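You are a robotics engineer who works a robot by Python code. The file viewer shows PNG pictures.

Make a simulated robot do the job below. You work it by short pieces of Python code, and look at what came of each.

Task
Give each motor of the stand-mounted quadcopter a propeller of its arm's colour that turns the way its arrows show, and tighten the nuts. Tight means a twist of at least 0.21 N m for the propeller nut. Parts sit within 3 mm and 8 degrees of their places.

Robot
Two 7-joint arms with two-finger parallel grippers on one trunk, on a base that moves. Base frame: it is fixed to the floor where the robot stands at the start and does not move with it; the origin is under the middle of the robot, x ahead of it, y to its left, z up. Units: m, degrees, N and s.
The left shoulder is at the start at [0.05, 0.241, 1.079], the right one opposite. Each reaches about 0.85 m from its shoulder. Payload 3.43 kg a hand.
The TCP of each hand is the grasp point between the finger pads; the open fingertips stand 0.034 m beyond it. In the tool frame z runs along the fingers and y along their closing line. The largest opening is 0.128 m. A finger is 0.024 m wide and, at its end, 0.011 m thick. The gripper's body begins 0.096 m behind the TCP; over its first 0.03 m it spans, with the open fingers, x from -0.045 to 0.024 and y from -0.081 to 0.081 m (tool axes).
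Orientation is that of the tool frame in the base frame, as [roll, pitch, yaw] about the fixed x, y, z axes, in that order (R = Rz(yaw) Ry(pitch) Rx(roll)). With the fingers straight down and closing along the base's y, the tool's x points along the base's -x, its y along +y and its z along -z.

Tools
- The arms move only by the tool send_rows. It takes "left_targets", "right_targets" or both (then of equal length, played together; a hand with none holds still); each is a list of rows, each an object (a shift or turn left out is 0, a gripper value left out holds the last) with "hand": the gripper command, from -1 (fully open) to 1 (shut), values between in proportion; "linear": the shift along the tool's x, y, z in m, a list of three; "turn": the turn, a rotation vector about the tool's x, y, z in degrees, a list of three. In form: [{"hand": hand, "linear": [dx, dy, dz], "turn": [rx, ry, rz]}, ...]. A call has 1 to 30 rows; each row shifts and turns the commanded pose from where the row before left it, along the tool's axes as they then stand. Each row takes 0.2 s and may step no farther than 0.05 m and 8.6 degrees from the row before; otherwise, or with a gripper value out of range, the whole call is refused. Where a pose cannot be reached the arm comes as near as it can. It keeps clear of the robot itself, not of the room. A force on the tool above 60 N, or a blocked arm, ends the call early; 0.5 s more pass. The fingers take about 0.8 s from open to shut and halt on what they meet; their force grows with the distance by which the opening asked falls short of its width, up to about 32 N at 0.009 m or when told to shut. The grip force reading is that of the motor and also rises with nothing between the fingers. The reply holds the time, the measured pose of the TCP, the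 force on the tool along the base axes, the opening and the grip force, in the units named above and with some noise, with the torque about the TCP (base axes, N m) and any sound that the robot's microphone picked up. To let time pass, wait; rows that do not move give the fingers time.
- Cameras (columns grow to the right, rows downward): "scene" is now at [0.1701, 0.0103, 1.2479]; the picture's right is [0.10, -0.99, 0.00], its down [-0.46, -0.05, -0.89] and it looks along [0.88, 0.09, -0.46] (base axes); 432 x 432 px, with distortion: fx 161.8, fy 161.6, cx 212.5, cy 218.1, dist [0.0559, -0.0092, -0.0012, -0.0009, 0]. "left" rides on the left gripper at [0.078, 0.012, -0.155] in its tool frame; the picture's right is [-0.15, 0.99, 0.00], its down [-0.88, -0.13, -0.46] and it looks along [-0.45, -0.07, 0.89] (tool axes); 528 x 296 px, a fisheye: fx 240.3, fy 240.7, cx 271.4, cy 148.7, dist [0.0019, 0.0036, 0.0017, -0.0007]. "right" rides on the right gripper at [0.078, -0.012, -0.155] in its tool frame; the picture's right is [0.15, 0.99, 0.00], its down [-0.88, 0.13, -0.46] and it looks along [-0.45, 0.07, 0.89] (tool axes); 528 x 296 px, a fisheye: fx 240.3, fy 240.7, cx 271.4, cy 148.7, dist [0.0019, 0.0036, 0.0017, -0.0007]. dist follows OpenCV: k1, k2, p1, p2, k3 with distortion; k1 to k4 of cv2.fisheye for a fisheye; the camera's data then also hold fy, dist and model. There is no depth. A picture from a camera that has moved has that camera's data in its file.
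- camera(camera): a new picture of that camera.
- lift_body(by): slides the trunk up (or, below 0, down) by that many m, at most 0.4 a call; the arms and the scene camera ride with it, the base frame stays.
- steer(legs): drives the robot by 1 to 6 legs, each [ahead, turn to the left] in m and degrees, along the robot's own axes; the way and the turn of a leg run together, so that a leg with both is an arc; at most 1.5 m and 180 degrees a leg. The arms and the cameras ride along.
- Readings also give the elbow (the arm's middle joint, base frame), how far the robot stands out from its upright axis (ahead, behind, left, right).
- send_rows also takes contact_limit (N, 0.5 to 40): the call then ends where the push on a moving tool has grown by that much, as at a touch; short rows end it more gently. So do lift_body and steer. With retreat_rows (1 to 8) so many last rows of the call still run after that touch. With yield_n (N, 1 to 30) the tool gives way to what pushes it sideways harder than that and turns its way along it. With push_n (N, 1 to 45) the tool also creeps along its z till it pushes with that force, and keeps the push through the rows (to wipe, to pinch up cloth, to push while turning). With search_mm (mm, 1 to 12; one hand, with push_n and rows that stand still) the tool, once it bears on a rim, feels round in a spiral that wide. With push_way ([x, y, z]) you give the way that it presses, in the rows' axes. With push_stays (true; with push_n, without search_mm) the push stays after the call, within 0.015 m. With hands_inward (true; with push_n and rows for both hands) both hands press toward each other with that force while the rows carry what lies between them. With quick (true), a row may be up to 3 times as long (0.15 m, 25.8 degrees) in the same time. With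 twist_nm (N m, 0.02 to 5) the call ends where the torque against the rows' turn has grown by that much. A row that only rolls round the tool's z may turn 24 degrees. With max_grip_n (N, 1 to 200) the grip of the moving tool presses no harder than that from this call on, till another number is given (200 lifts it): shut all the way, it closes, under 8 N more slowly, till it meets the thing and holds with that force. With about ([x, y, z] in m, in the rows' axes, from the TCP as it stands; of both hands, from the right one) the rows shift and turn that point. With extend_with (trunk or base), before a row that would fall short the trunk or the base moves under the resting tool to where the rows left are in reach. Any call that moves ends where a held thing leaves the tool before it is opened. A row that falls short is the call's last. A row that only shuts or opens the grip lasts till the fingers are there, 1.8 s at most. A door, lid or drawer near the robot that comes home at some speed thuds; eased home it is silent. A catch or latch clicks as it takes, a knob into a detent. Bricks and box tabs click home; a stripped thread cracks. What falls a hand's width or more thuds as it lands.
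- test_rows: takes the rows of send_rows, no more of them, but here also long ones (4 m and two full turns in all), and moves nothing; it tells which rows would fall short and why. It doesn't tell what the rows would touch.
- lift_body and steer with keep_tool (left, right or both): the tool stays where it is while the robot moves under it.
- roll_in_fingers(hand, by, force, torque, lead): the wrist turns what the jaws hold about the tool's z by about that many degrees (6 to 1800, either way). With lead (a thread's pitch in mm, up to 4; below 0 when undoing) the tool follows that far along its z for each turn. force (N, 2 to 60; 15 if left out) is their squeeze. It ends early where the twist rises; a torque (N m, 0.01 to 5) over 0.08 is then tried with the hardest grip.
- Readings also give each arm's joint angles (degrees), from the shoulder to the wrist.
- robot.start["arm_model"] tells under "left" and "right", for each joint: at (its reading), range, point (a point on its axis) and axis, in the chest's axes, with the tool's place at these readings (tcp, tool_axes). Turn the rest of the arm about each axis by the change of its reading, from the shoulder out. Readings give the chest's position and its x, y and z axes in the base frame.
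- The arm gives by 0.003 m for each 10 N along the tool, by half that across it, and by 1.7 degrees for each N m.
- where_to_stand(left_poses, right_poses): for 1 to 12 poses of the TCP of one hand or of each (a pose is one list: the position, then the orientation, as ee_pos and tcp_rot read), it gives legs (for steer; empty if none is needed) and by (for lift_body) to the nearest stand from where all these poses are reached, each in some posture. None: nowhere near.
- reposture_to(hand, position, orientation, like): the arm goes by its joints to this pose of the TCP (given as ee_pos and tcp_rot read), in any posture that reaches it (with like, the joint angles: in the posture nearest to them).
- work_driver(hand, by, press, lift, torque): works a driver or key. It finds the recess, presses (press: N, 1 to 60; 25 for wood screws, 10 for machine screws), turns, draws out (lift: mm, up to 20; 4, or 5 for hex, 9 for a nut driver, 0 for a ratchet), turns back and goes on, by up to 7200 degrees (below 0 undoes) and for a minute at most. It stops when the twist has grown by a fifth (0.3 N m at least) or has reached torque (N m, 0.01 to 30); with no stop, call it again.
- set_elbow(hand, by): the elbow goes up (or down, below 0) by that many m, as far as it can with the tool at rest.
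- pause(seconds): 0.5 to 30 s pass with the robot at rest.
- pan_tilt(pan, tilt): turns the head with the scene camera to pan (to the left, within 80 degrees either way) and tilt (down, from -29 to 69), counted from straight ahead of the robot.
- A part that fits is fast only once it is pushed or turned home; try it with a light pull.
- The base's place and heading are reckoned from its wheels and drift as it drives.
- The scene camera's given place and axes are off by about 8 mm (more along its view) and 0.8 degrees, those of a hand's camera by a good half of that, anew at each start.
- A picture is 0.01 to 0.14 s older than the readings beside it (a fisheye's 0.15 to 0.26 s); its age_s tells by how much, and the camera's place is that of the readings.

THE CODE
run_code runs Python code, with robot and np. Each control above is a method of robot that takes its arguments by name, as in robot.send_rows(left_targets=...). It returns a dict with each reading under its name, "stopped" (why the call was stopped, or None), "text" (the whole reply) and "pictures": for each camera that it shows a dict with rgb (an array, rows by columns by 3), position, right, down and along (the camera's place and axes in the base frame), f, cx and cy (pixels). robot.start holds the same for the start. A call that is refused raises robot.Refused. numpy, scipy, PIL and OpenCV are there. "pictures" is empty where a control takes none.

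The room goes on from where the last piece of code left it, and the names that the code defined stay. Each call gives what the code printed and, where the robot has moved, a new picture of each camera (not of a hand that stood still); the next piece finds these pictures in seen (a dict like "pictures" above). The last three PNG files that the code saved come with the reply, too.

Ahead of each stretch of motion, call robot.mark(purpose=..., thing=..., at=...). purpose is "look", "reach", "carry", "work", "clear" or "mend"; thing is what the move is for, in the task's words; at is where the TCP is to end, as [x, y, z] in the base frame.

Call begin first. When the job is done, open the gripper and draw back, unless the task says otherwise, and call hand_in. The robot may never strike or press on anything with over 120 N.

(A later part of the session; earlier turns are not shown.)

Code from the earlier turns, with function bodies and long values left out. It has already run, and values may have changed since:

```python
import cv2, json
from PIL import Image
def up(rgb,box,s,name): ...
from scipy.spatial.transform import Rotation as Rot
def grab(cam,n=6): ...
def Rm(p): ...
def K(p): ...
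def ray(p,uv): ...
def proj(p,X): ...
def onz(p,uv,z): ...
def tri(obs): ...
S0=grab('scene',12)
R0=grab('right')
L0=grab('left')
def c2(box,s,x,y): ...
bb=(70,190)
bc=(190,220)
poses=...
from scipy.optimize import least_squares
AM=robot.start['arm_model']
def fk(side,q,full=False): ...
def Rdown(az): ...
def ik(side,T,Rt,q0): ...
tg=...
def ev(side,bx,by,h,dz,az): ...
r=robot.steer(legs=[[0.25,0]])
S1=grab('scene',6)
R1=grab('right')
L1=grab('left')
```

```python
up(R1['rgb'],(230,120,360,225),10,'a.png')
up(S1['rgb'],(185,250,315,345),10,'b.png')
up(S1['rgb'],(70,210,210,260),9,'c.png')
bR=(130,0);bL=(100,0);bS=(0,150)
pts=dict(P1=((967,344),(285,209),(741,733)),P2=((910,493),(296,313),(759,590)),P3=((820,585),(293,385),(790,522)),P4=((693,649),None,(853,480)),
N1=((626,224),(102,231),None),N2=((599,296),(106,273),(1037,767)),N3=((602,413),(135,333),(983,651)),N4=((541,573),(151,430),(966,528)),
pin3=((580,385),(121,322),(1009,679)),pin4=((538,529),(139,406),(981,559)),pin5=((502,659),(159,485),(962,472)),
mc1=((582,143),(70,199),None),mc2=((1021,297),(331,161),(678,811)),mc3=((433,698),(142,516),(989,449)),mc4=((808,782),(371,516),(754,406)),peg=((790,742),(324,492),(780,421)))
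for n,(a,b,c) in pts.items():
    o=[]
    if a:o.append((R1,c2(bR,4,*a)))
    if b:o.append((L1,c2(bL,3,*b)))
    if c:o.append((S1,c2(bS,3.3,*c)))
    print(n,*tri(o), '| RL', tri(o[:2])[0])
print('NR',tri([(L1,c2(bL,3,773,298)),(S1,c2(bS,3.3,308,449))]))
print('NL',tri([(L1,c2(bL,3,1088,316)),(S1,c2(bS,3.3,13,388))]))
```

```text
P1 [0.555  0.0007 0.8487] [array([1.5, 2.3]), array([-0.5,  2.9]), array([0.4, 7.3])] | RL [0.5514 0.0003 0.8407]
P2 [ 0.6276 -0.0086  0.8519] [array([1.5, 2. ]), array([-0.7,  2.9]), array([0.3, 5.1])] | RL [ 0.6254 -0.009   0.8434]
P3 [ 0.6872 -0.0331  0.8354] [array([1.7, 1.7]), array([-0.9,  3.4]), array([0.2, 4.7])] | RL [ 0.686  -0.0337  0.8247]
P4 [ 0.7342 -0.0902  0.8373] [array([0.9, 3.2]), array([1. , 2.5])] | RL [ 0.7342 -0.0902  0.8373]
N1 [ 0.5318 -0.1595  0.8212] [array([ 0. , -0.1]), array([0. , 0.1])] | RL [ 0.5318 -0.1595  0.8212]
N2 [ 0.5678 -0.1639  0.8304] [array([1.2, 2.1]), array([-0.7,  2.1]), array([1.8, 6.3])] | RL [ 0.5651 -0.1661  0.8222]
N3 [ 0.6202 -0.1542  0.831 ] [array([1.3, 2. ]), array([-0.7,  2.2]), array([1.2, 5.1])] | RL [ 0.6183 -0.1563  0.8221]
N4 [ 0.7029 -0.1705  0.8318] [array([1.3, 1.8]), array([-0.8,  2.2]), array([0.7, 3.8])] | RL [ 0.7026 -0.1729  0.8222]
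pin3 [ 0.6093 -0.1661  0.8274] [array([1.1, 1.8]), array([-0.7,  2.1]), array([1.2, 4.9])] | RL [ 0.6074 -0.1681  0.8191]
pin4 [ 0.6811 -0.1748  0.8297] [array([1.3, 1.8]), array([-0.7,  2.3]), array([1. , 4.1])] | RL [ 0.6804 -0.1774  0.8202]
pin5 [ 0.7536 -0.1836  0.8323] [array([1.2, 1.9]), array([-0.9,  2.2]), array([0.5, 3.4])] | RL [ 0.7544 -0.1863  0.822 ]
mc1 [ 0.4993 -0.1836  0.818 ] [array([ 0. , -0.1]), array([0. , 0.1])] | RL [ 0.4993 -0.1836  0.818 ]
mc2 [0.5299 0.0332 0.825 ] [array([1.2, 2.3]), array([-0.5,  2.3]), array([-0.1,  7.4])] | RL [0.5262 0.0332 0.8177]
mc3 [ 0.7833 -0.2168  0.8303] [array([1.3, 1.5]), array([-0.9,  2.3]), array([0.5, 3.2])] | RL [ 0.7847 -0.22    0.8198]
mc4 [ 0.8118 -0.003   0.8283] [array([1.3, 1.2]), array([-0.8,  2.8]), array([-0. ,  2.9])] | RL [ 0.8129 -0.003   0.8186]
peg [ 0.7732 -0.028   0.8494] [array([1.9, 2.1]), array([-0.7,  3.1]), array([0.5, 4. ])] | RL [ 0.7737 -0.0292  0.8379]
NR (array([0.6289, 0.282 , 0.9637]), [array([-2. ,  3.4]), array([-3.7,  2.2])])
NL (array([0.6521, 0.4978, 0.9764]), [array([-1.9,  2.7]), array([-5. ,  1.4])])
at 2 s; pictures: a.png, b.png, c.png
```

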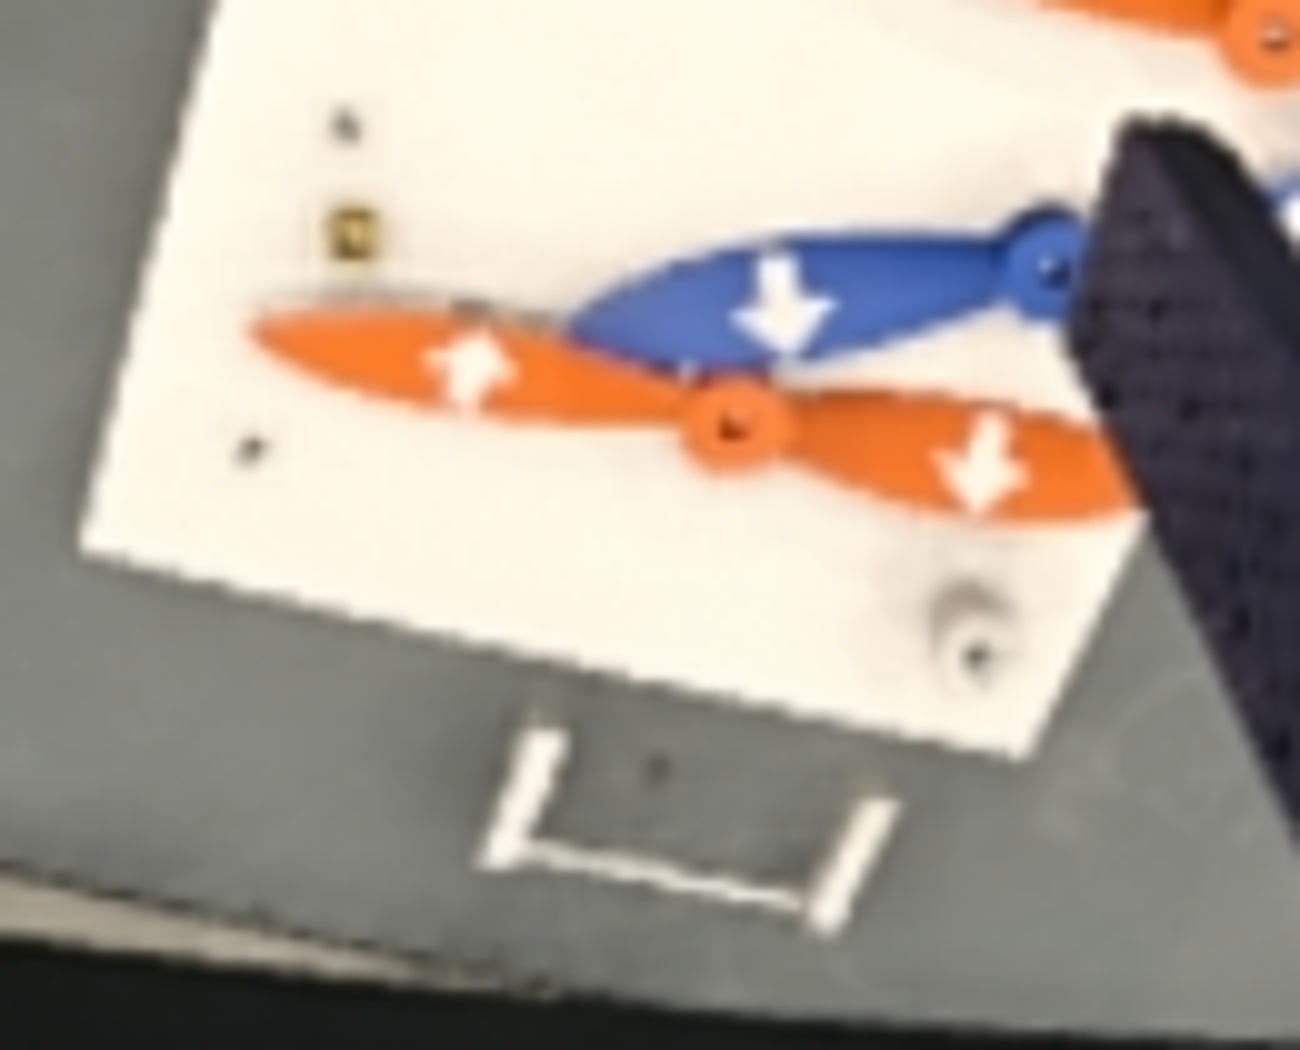

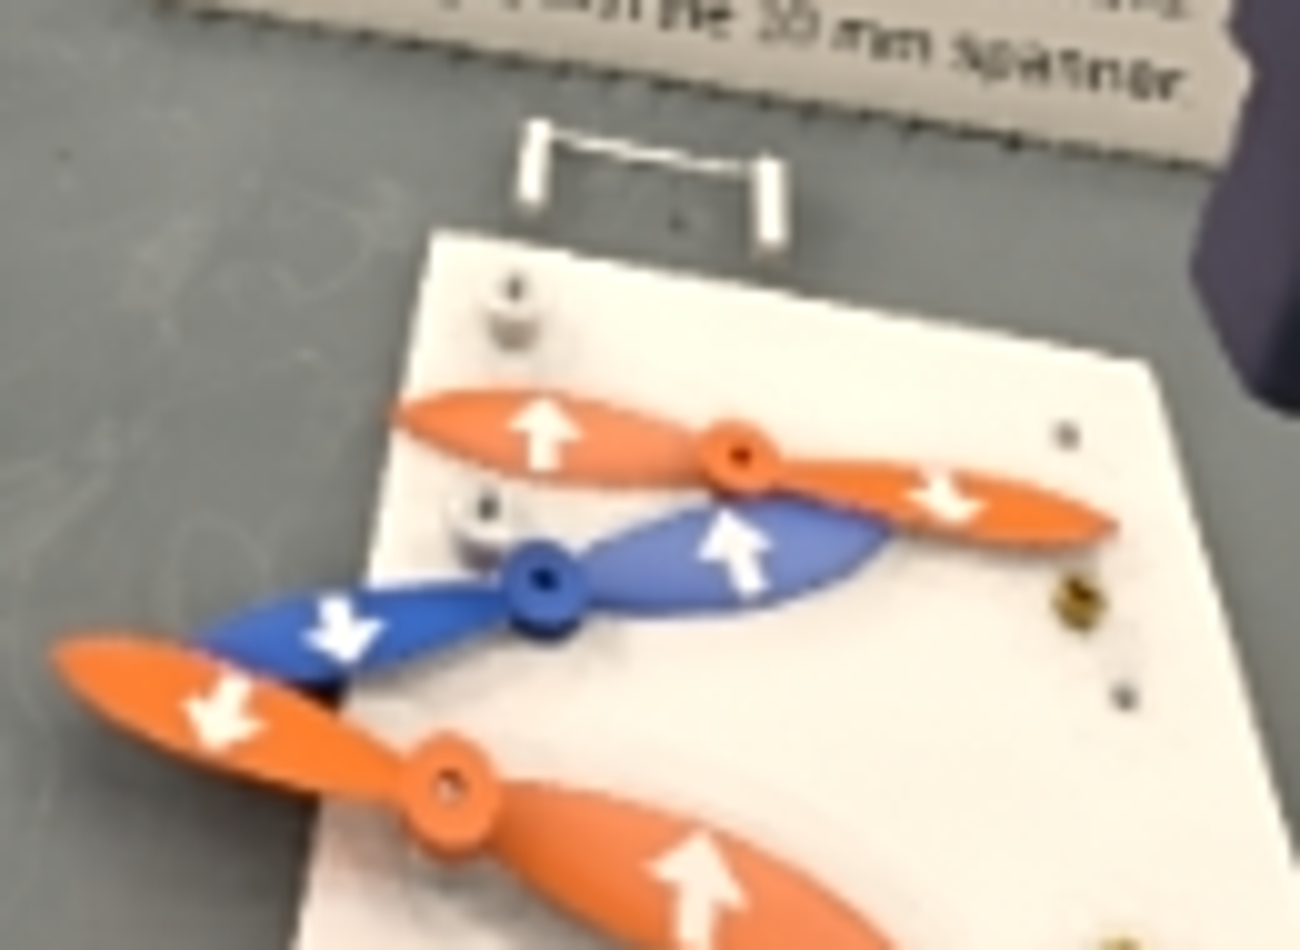

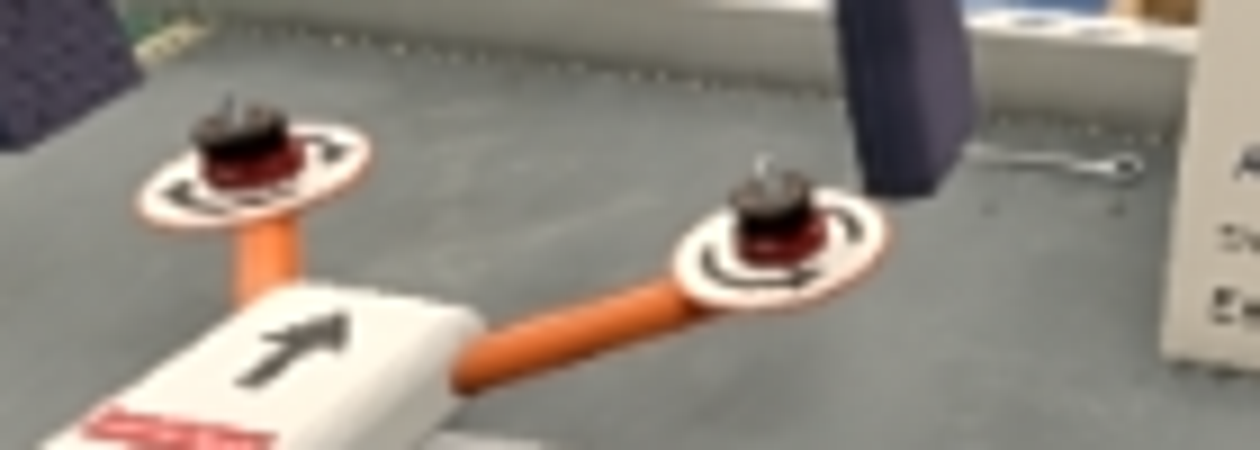

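```python
r=robot.steer(legs=[[0,-25]])
print(r['text'])
S2=grab('scene',6); R2=grab('right'); L2=grab('left')
r2=r
up(L2['rgb'],(130,0,450,230),4,'a.png')
up(R2['rgb'],(130,0,528,230),3,'b.png')
```

```text
clock: 3.9
left_ee_pos: [0.6218, 0.0048, 1.1649]
left_tcp_rot: [-179.9, 0.0, 156.1]
left_wrist_force: [0.2, 0.2, 0.1]
left_wrist_torque: [0.03, -0.02, -0.01]
left_opening: 0.1279
left_grip_force: 0.0
left_joint angles: [133.2, 35.2, -83.2, 95.1, 131.5, -115.2, 71.9]
left_elbow: [0.6355, 0.2702, 1.261]
right_ee_pos: [0.478, -0.2968, 1.0939]
right_tcp_rot: [-180.0, 0.0, 156.1]
right_wrist_force: [-0.3, -0.8, 0.3]
right_wrist_torque: [-0.01, -0.05, -0.01]
right_opening: 0.1281
right_grip_force: 0.0
right_joint angles: [116.1, 42.6, -70.6, 110.9, -55.7, 115.2, -100.4]
right_elbow: [0.3104, -0.5076, 1.1935]
trunk travel left (down, up): [-0.25, 0.151]
robot x, y, heading: [0.2472, 0.0005, -23.9]
stands out: [0.384, 0.28, 0.468, 0.504]
chest position: [0.2493, -0.0005, 1.0792]
chest axes: [[0.9142, -0.4052, 0.0], [0.4052, 0.9142, -0.0002], [0.0001, 0.0002, 1.0]]
head pan, tilt: [5.8, 27.7]
at 4 s; pictures: scene, right, left, a.png, b.png
```

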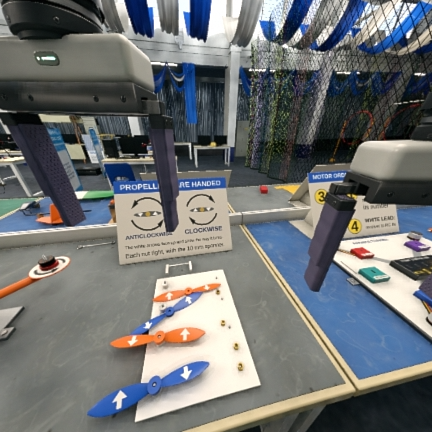

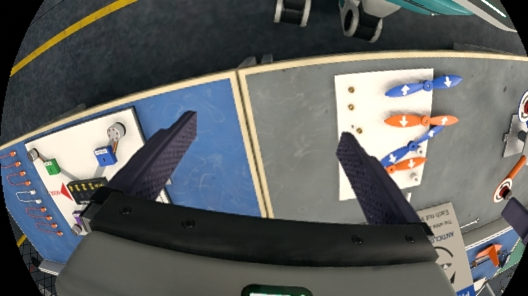

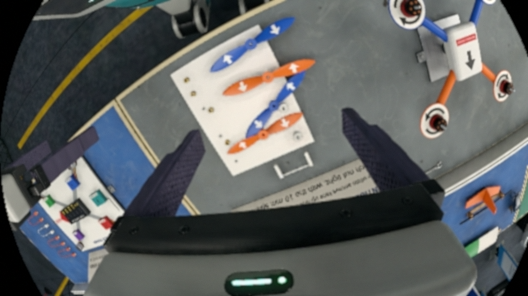

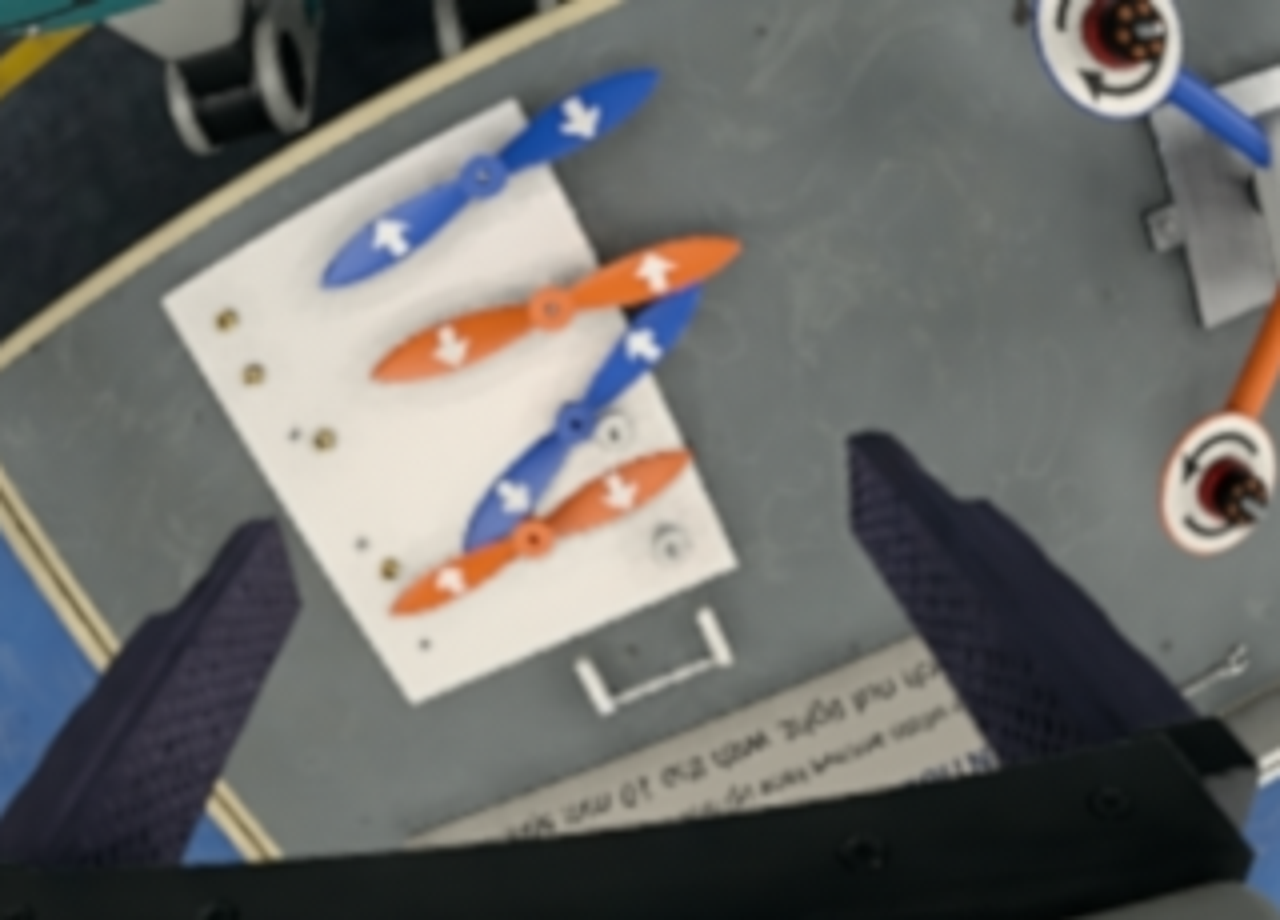

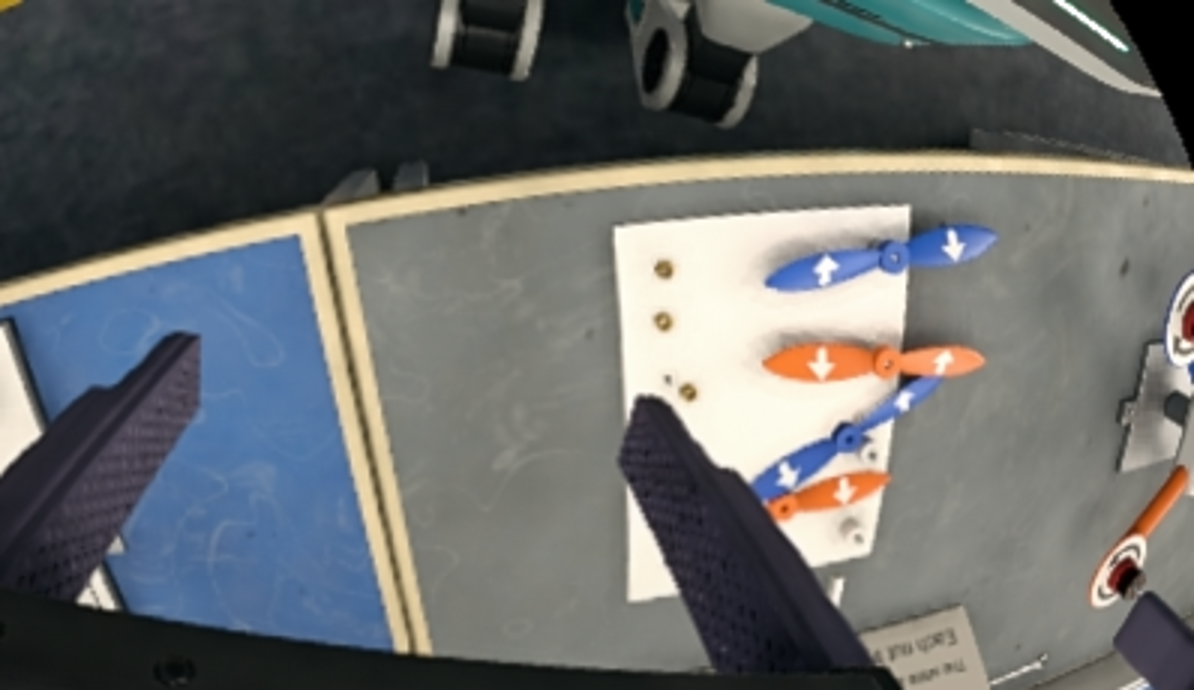

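```python
rs=[robot.camera(camera='left') for _ in range(6)]
print(rs[0]['text'], rs[0].keys())
for x in rs:
    p=x['pictures']['left']; print(p['position'],p['right'],p['along'],x.get('left_ee_pos'),x.get('left_tcp_rot'))
def Rtool(rpy): return Rot.from_euler('xyz',rpy,degrees=True).as_matrix()
for rr,pp in [(robot.start,robot.start['pictures']['left']),(r2,r2['pictures']['left'])]:
    Rt=Rtool(rr['left_tcp_rot']); print(Rt.T@(pp['position']-np.array(rr['left_ee_pos'])), Rt.T@Rm(pp))
    c=np.array(rr['chest position']); Rc=np.array(rr['chest axes']).T
    T,R=fk('left',rr['left_joint angles']); print(c+Rc@T, rr['left_ee_pos'], (Rc@R).T@(pp['position']-(c+Rc@T)))
```

```text
taken dict_keys(['stopped', 'text', 'taken', 'pictures'])
[0.5562 0.0475 1.3203] [0.5345 0.8451 0.0005] [ 0.3847 -0.2428 -0.8905] None None
[0.5562 0.0475 1.3203] [0.5345 0.8451 0.0005] [ 0.3847 -0.2428 -0.8905] None None
[0.5562 0.0475 1.3203] [0.5345 0.8451 0.0005] [ 0.3847 -0.2428 -0.8905] None None
[0.5562 0.0475 1.3203] [0.5345 0.8451 0.0005] [ 0.3847 -0.2428 -0.8905] None None
[0.5562 0.0475 1.3203] [0.5345 0.8451 0.0005] [ 0.3847 -0.2428 -0.8905] None None
[0.5562 0.0475 1.3203] [0.5345 0.8451 0.0005] [ 0.3847 -0.2428 -0.8905] None None
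Traceback (most recent call last):
  File "code8", line 7, in <module>
    for rr,pp in [(robot.start,robot.start['pictures']['left']),(r2,r2['pictures']['left'])]:
                                                                    ~~~~~~~~~~~~~~^^^^^^^^
KeyError: 'left'
at 4 s; pictures: none, as the robot has not moved
```

```python
for rr,pp in [(robot.start,L0),(r2,L2)]:
    Rt=Rtool(rr['left_tcp_rot']); print(Rt.T@(pp['position']-np.array(rr['left_ee_pos'])), '\n',(Rt.T@Rm(pp)).T)
    c=np.array(rr['chest position']); Rc=np.array(rr['chest axes']).T
    T,R=fk('left',rr['left_joint angles']); print(c+Rc@T, rr['left_ee_pos'], (Rc@R).T@(pp['position']-(c+Rc@T)),'\n',((Rc@R).T@Rm(pp)).T)
print(repr(L2['position']),[repr(float(x)) for x in L2['position']])
print(L0['position'],L1['position'])
print(robot.start['text'][:1500])
```

```text
[ 0.0777  0.0114 -0.1567] 
 [[-0.1452  0.9894  0.001 ]
 [-0.8806 -0.1288 -0.4561]
 [-0.4511 -0.067   0.89  ]]
[0.3392 0.1554 1.1656] [0.3377, 0.1559, 1.1639] [ 0.0793  0.0121 -0.1549] 
 [[-0.1444  0.9895  0.0027]
 [-0.8806 -0.1273 -0.4565]
 [-0.4513 -0.0682  0.8898]]
[ 0.0773  0.0122 -0.1554] 
 [[-0.1463  0.9892 -0.0022]
 [-0.881  -0.1313 -0.4547]
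 [-0.4501 -0.0646  0.8906]]
[0.622  0.0046 1.1661] [0.6218, 0.0048, 1.1649] [ 0.0774  0.0125 -0.1543] 
 [[-0.1474  0.989  -0.0012]
 [-0.8812 -0.1319 -0.4542]
 [-0.4494 -0.0659  0.8908]]
array([0.5562, 0.0475, 1.3203]) ['0.5562', '0.047499999999999994', '1.3202999999999998']
[0.26   0.1673 1.3206] [0.5108 0.1649 1.3197]
clock: 0.0
left_ee_pos: [0.3377, 0.1559, 1.1639]
left_tcp_rot: [180.0, 0.0, 180.0]
left_wrist_force: [0.7, 0.3, -0.3]
left_wrist_torque: [0.01, 0.01, -0.01]
left_opening: 0.1279
left_grip_force: 0.0
left_joint angles: [133.2, 35.2, -83.3, 95.2, 131.5, -115.2, 71.8]
left_elbow: [0.2402, 0.403, 1.2634]
right_ee_pos: [0.3272, -0.1784, 1.0934]
right_tcp_rot: [-179.9, 0.0, -179.9]
right_wrist_force: [-0.3, 0.4, -0.4]
right_wrist_torque: [-0.03, 0.0, -0.03]
right_opening: 0.1281
right_grip_force: 0.1
right_joint angles: [116.2, 42.6, -70.6, 110.9, -55.7, 115.2, -100.3]
right_elbow: [0.2626, -0.4365, 1.1914]
trunk travel left (down, up): [-0.25, 0.151]
robot x, y, heading: [0.0018, 0.0015, 0.2]
stands out: [0.384, 0.28, 0.468, 0.504]
chest position: [0.0007, -0.0005, 1.0794]
chest axes: [[1.0, 0.0, 0.0], [0.0, 1.0, 0.0], [0.0, 0.0, 1.0]]
head pan, tilt: [5.8, 27.7]
at 4 s; pictures: none, as the robot has not moved
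```

```python
for i in range(5):
    x=robot.pause(seconds=0.5); p=robot.camera(camera='left')['pictures']['left']
    print(x['left_ee_pos'],x['left_tcp_rot'],x['left_joint angles'],p['position'],p['along'],x['chest position'],x['left_wrist_force'],x['left_wrist_torque'])
```

```text
[0.6216, 0.0044, 1.165] [-179.9, 0.0, 156.1] [133.2, 35.2, -83.2, 95.2, 131.5, -115.2, 71.9] [0.5559 0.0472 1.3204] [ 0.3849 -0.2432 -0.8903] [0.2492, -0.0007, 1.0793] [0.8, -0.4, -0.6] [0.03, 0.01, -0.01]
[0.6216, 0.0044, 1.165] [-179.9, 0.0, 156.1] [133.2, 35.2, -83.2, 95.2, 131.5, -115.2, 71.9] [0.556  0.0472 1.3204] [ 0.3848 -0.2432 -0.8904] [0.2492, -0.0007, 1.0792] [0.0, -0.7, -0.8] [0.0, 0.0, -0.01]
[0.6216, 0.0044, 1.165] [-179.9, 0.0, 156.1] [133.2, 35.2, -83.2, 95.2, 131.5, -115.2, 71.9] [0.556  0.0471 1.3204] [ 0.3848 -0.2432 -0.8904] [0.2492, -0.0007, 1.0792] [-0.2, -0.1, 0.4] [0.03, 0.03, -0.03]
[0.6216, 0.0044, 1.165] [-179.9, 0.0, 156.1] [133.2, 35.2, -83.2, 95.2, 131.5, -115.2, 71.9] [0.556  0.0471 1.3204] [ 0.3848 -0.2432 -0.8904] [0.2492, -0.0007, 1.0793] [-0.3, -0.4, 0.2] [-0.01, 0.0, 0.0]
[0.6216, 0.0044, 1.165] [-179.9, 0.0, 156.1] [133.2, 35.2, -83.2, 95.2, 131.5, -115.2, 71.9] [0.556  0.0471 1.3204] [ 0.3848 -0.2432 -0.8904] [0.2492, -0.0007, 1.0793] [0.1, 0.2, -0.1] [-0.02, -0.01, -0.04]
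at 6 s; pictures: scene
```

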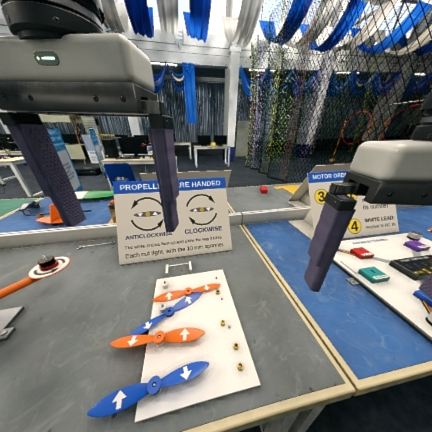

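```python
last=x
L2=grab('left');R2=grab('right')
bA=(130,0)
for n,(a,b) in dict(P1=((483,177),(890,257)),P1a=((323,284),(765,285)),P1b=((659,73),(997,234)),P2=((551,309),(886,362)),P2a=((371,375),(762,362)),P2b=((742,243),(985,360)),P3=((576,423),(847,436)),P4=((533,539),(783,509)),N1=((227,320),(664,269)),N2=((253,374),(663,321)),N3=((324,439),(687,392)),mc1=((163,301),(614,227)),mc2=((515,98),(908,206)),FR=((1262,506),(1143,592)),span=((1240,660),(1040,662))).items():
    print(n,*tri([(L2,c2(bA,4,*a)),(R2,c2(bA,3,*b))]))
def pose(side,r=None):
    r=r or last
    return np.array(r[side+'_ee_pos']),Rtool(r[side+'_tcp_rot'])
def hv(w): return float(np.clip(1-2*w/0.128,-1,1))
from scipy.spatial.transform import Slerp
from scipy.interpolate import CubicSpline
def path_rows(p0,R0,wps,n=None,vmax=0.04,wmax=7.5,hand=None,hand_at=0,rad=0.03,nmin=2):
    # polyline with rounded corners through wps=[(p,R),...]; eased in and out
    P=[np.array(p0,float)]+[np.array(w[0],float) for w in wps]; Rs=[R0]+[w[1] for w in wps]
    seg=[max(np.linalg.norm(P[i+1]-P[i])/vmax,np.degrees(Rot.from_matrix(Rs[i].T@Rs[i+1]).magnitude())/wmax,1e-3) for i in range(len(wps))]
    s=np.r_[0,np.cumsum(seg)]; sl=Slerp(s,Rot.from_matrix(np.array(Rs))); P=np.array(P)
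    def lin(u): return np.array([np.interp(u,s,P[:,k]) for k in range(3)])
    def pos(u):
        for i in range(1,len(s)-1):
            h1=min(seg[i-1]/2,seg[i-1]*rad/max(np.linalg.norm(P[i]-P[i-1]),1e-6)); h2=min(seg[i]/2,seg[i]*rad/max(np.linalg.norm(P[i+1]-P[i]),1e-6))
            if s[i]-h1<u<s[i]+h2:
                t=(u-s[i]+h1)/(h1+h2); return (1-t)**2*lin(s[i]-h1)+2*t*(1-t)*P[i]+t*t*lin(s[i]+h2)
        return lin(u)
    if n is None: n=max(nmin,int(np.ceil(s[-1]))+2)
    w=np.ones(n)
    if n>=5: w[0]=w[-1]=0.35; w[1]=w[-2]=0.75
    elif n>=3: w[0]=w[-1]=0.55
    us=np.minimum(np.cumsum(w)/w.sum()*s[-1],s[-1])
    rows=[];pp=P[0];Rp=R0
    for i,u in enumerate(us):
        p=pos(u);R=sl(u).as_matrix()
        row=dict(linear=[float(v) for v in Rp.T@(p-pp)],turn=[float(v) for v in np.degrees(Rot.from_matrix(Rp.T@R).as_rotvec())])
        if hand is not None and i>=hand_at: row['hand']=hand
        rows.append(row);pp=p;Rp=R
    return rows
pl,Rl=pose('left');pr,Rr=pose('right')
rowsL=path_rows(pl,Rl,[([0.553,0.0,0.96],Rdown(84))],hand=hv(0.05))
rowsR=path_rows(pr,Rr,[([0.425,-0.415,1.094],Rr)],n=len(rowsL))
print(len(rowsL),robot.test_rows(left_targets=rowsL,right_targets=rowsR)['text'])
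```

```text
P1 [0.5494 0.0026 0.8349] [array([0. , 0.5]), array([ 0.1, -0.4])]
P1a [ 0.5491 -0.096   0.8356] [array([0.1, 1. ]), array([ 0.3, -1. ])]
P1b [0.5494 0.1037 0.8355] [array([-0.1, -0.3]), array([-0.1,  0.3])]
P2 [ 0.6238 -0.0053  0.8381] [array([0. , 0.3]), array([ 0.1, -0.3])]
P2a [ 0.6021 -0.1033  0.8349] [array([0. , 0.5]), array([ 0.1, -0.5])]
P2b [0.645  0.0944 0.836 ] [array([0. , 0.3]), array([ 0.1, -0.3])]
P3 [ 0.6858 -0.0294  0.8212] [array([-0. ,  0.2]), array([ 0. , -0.2])]
P4 [ 0.731  -0.0866  0.824 ] [array([-0. ,  0.9]), array([ 0.2, -0.8])]
N1 [ 0.5315 -0.1572  0.8169] [array([0. , 0.3]), array([ 0.1, -0.4])]
N2 [ 0.5649 -0.1635  0.818 ] [array([0. , 0.5]), array([ 0.1, -0.6])]
N3 [ 0.6187 -0.1533  0.8171] [array([0. , 0.7]), array([ 0.2, -0.8])]
mc1 [ 0.4994 -0.1834  0.8124] [array([0. , 0.2]), array([ 0.1, -0.3])]
mc2 [0.5232 0.0368 0.8123] [array([0. , 0.5]), array([ 0.1, -0.4])]
FR [0.8762 0.2771 0.9306] [array([-0. ,  0.7]), array([ 0.1, -0.5])]
span [1.098  0.3054 0.8056] [array([-0. ,  0.8]), array([ 0.1, -0.7])]
12 every row is in reach
at 6 s; pictures: scene
```

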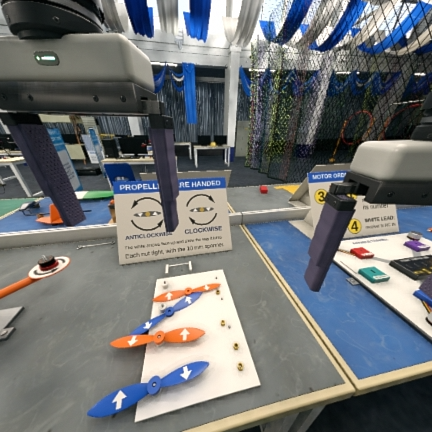

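```python
LOG=[]
def send(side='left',rows=None,**kw):
    global last
    last=robot.send_rows(**{side+'_targets':rows},**kw); show(); return last
def show(r=None):
    r=r or last
    print('t',r['clock'],'stop:',r['stopped'],'| pos',r['left_ee_pos'],r['left_tcp_rot'],'F',r['left_wrist_force'],'T',r['left_wrist_torque'],'open',r['left_opening'],r['left_grip_force'],'q',r['left_joint angles'],'elb',r['left_elbow'],'chest z',r['chest position'][2])
    known=('clock','left_','right_','trunk','robot x','stands','chest','head')
    for l in r['text'].split('\n'):
        if not l.startswith(known): print('   >>',l)
V={}
def view(name,n=6):
    p=grab('left',n); p['read']={k:v for k,v in last.items() if k not in('pictures','text')}; V[name]=p; return p
V['L2']=L2; L2['read']={k:v for k,v in last.items() if k not in('pictures','text')}
robot.mark(purpose="reach",thing="blue clockwise propeller",at=[0.551,0.002,0.95])
rowsL=path_rows(pl,Rl,[([0.551,0.002,0.95],Rdown(90))],hand=hv(0.05))
rowsR=path_rows(pr,Rr,[([0.425,-0.415,1.094],Rr)],n=len(rowsL))
last=robot.send_rows(left_targets=rowsL,right_targets=rowsR); show()
p=view('a1'); up(p['rgb'],(100,0,450,250),4,'a.png')
print(p['position'],Rtool(last['left_tcp_rot']).T@(p['position']-np.array(last['left_ee_pos'])))
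```

```text
t 9.1 stop: None | pos [0.5516, 0.003, 0.9509] [179.7, -0.2, 90.0] F [-0.7, -0.3, 0.6] T [0.02, -0.02, 0.04] open 0.0498 0.0 q [114.6, 40.0, -88.9, 134.3, 115.3, -89.2, 28.3] elb [0.6758, 0.2749, 1.1858] chest z 1.0794
   >> left joints allow a turn about the tool's z of: [210.0, -180.0]
   >> right joints allow a turn about the tool's z of: [310.0, -40.0]
[0.5625 0.0803 1.1059] [ 0.0778  0.0117 -0.1547]
at 9 s; pictures: scene, right, left, a.png
```

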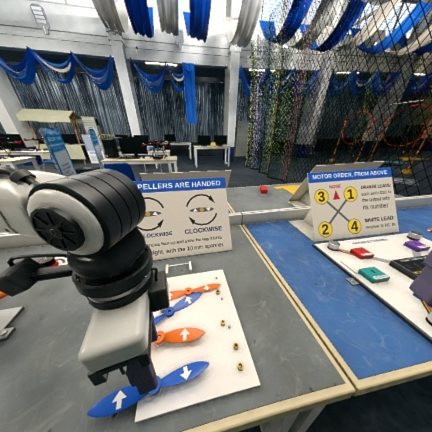

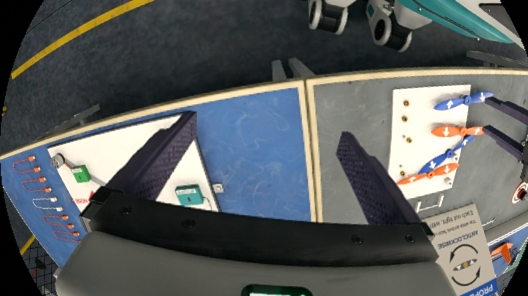

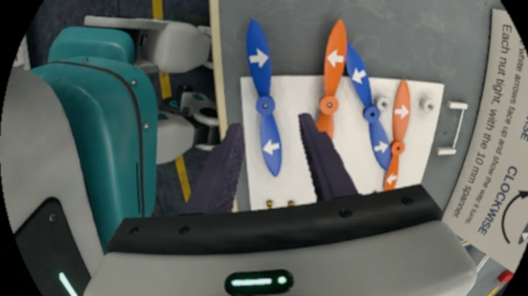

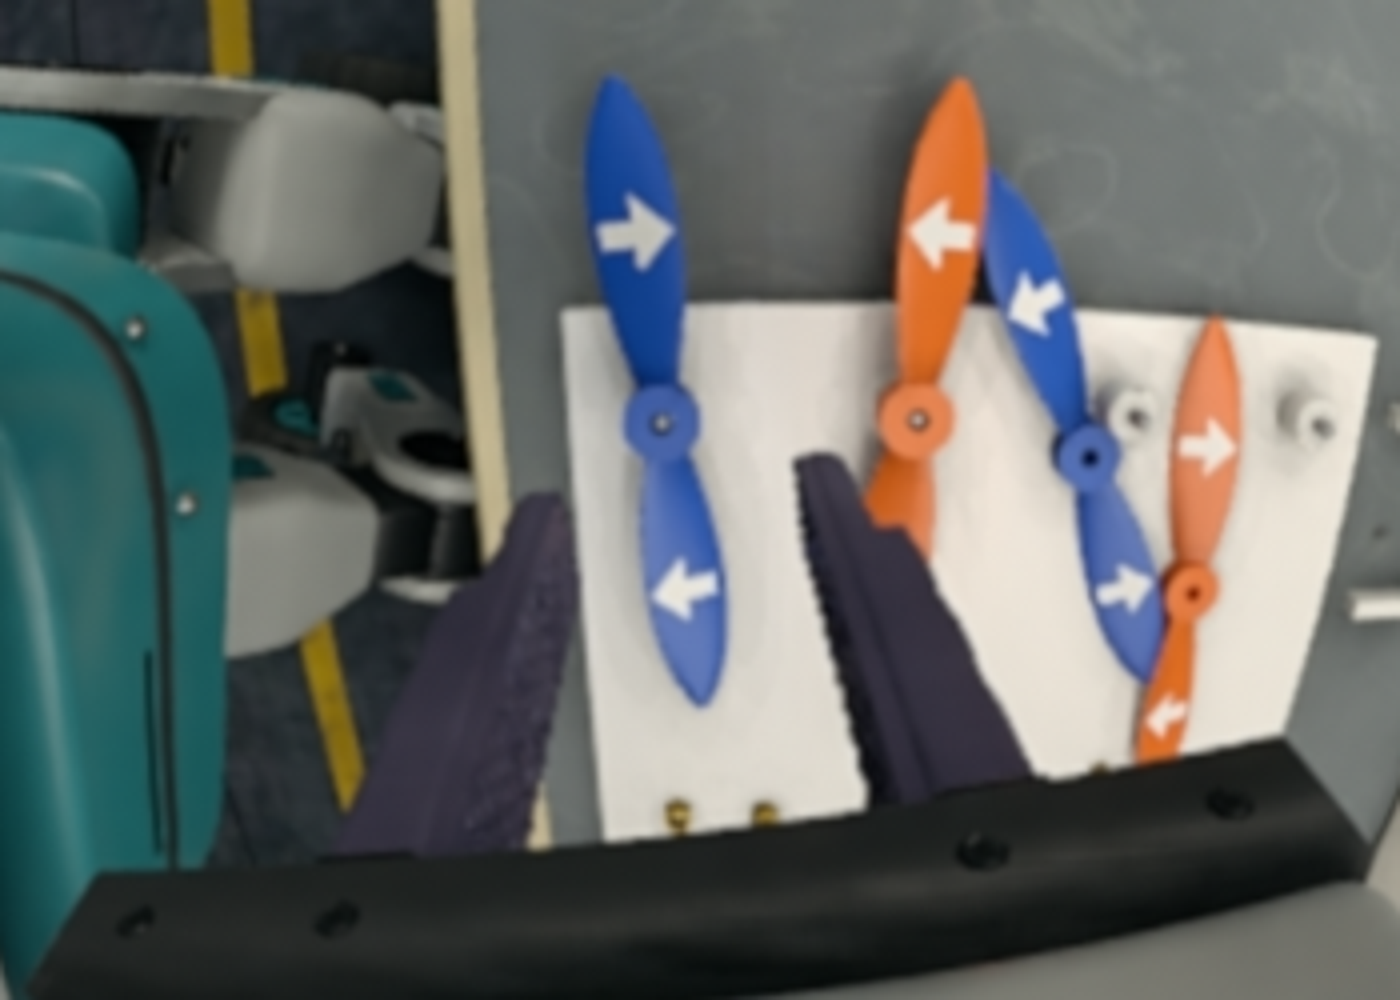

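```python
# nominal mount
c0=np.array([0.078,0.0117,-0.155])
al=np.array([-0.4505,-0.067,0.8903]);al/=np.linalg.norm(al); ri=np.array([-0.1468,0.9892,0.0]);ri-=al*(ri@al);ri/=np.linalg.norm(ri)
M0=np.c_[ri,np.cross(al,ri),al]
def toolcam(c=c0,M=M0):
    p={k:L2[k] for k in('f','fy','cx','cy','dist','model')}; p.update(position=c,right=M[:,0],down=M[:,1],along=M[:,2]); return p
def draw(rgb,box,s,name,lines=(),pts=(),gamma=1.0,grid=None):
    x0,y0,x1,y1=box
    a=rgb[y0:y1,x0:x1].astype(float)/255
    im=cv2.resize((a**gamma*255).astype(np.uint8),None,fx=s,fy=s,interpolation=cv2.INTER_CUBIC).copy()
    f=lambda uv:(np.array(uv,float).reshape(-1,2)-[x0,y0]+.5)*s-.5
    for l in lines:
        col=(0,255,0)
        if isinstance(l,tuple): l,col=l
        cv2.polylines(im,[np.round(f(l)*16).astype(np.int32)],False,col,1,cv2.LINE_AA,4)
    for q in pts:
        for u in f(q): cv2.drawMarker(im,(int(round(u[0])),int(round(u[1]))),(255,0,255),cv2.MARKER_CROSS,12,1)
    if name: Image.fromarray(im).save(name)
    return im
def fingerlines(tc,w,zt=0.034):
    L=[]
    for sg in(-1,1):
        y=sg*w/2;y2=sg*(w/2+0.011)
        L.append(proj(tc,[[0.012,y,0.0],[0.012,y,zt],[-0.012,y,zt],[-0.012,y,0.0]]))
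        L.append(proj(tc,[[0.012,y,zt],[0.012,y2,zt],[0.012,y2,0.0]]))
    return L
draw(V['a1']['rgb'],(205,100,345,200),9,'a.png',fingerlines(toolcam(),0.0498),gamma=0.6)
draw(L2['rgb'],(160,95,390,185),6,'b.png',fingerlines(toolcam(),0.128),gamma=0.6)
draw(V['a1']['rgb'],(205,100,345,200),9,'c.png',gamma=0.5)
```

```text
at 9 s; pictures: a.png, b.png, c.png
```

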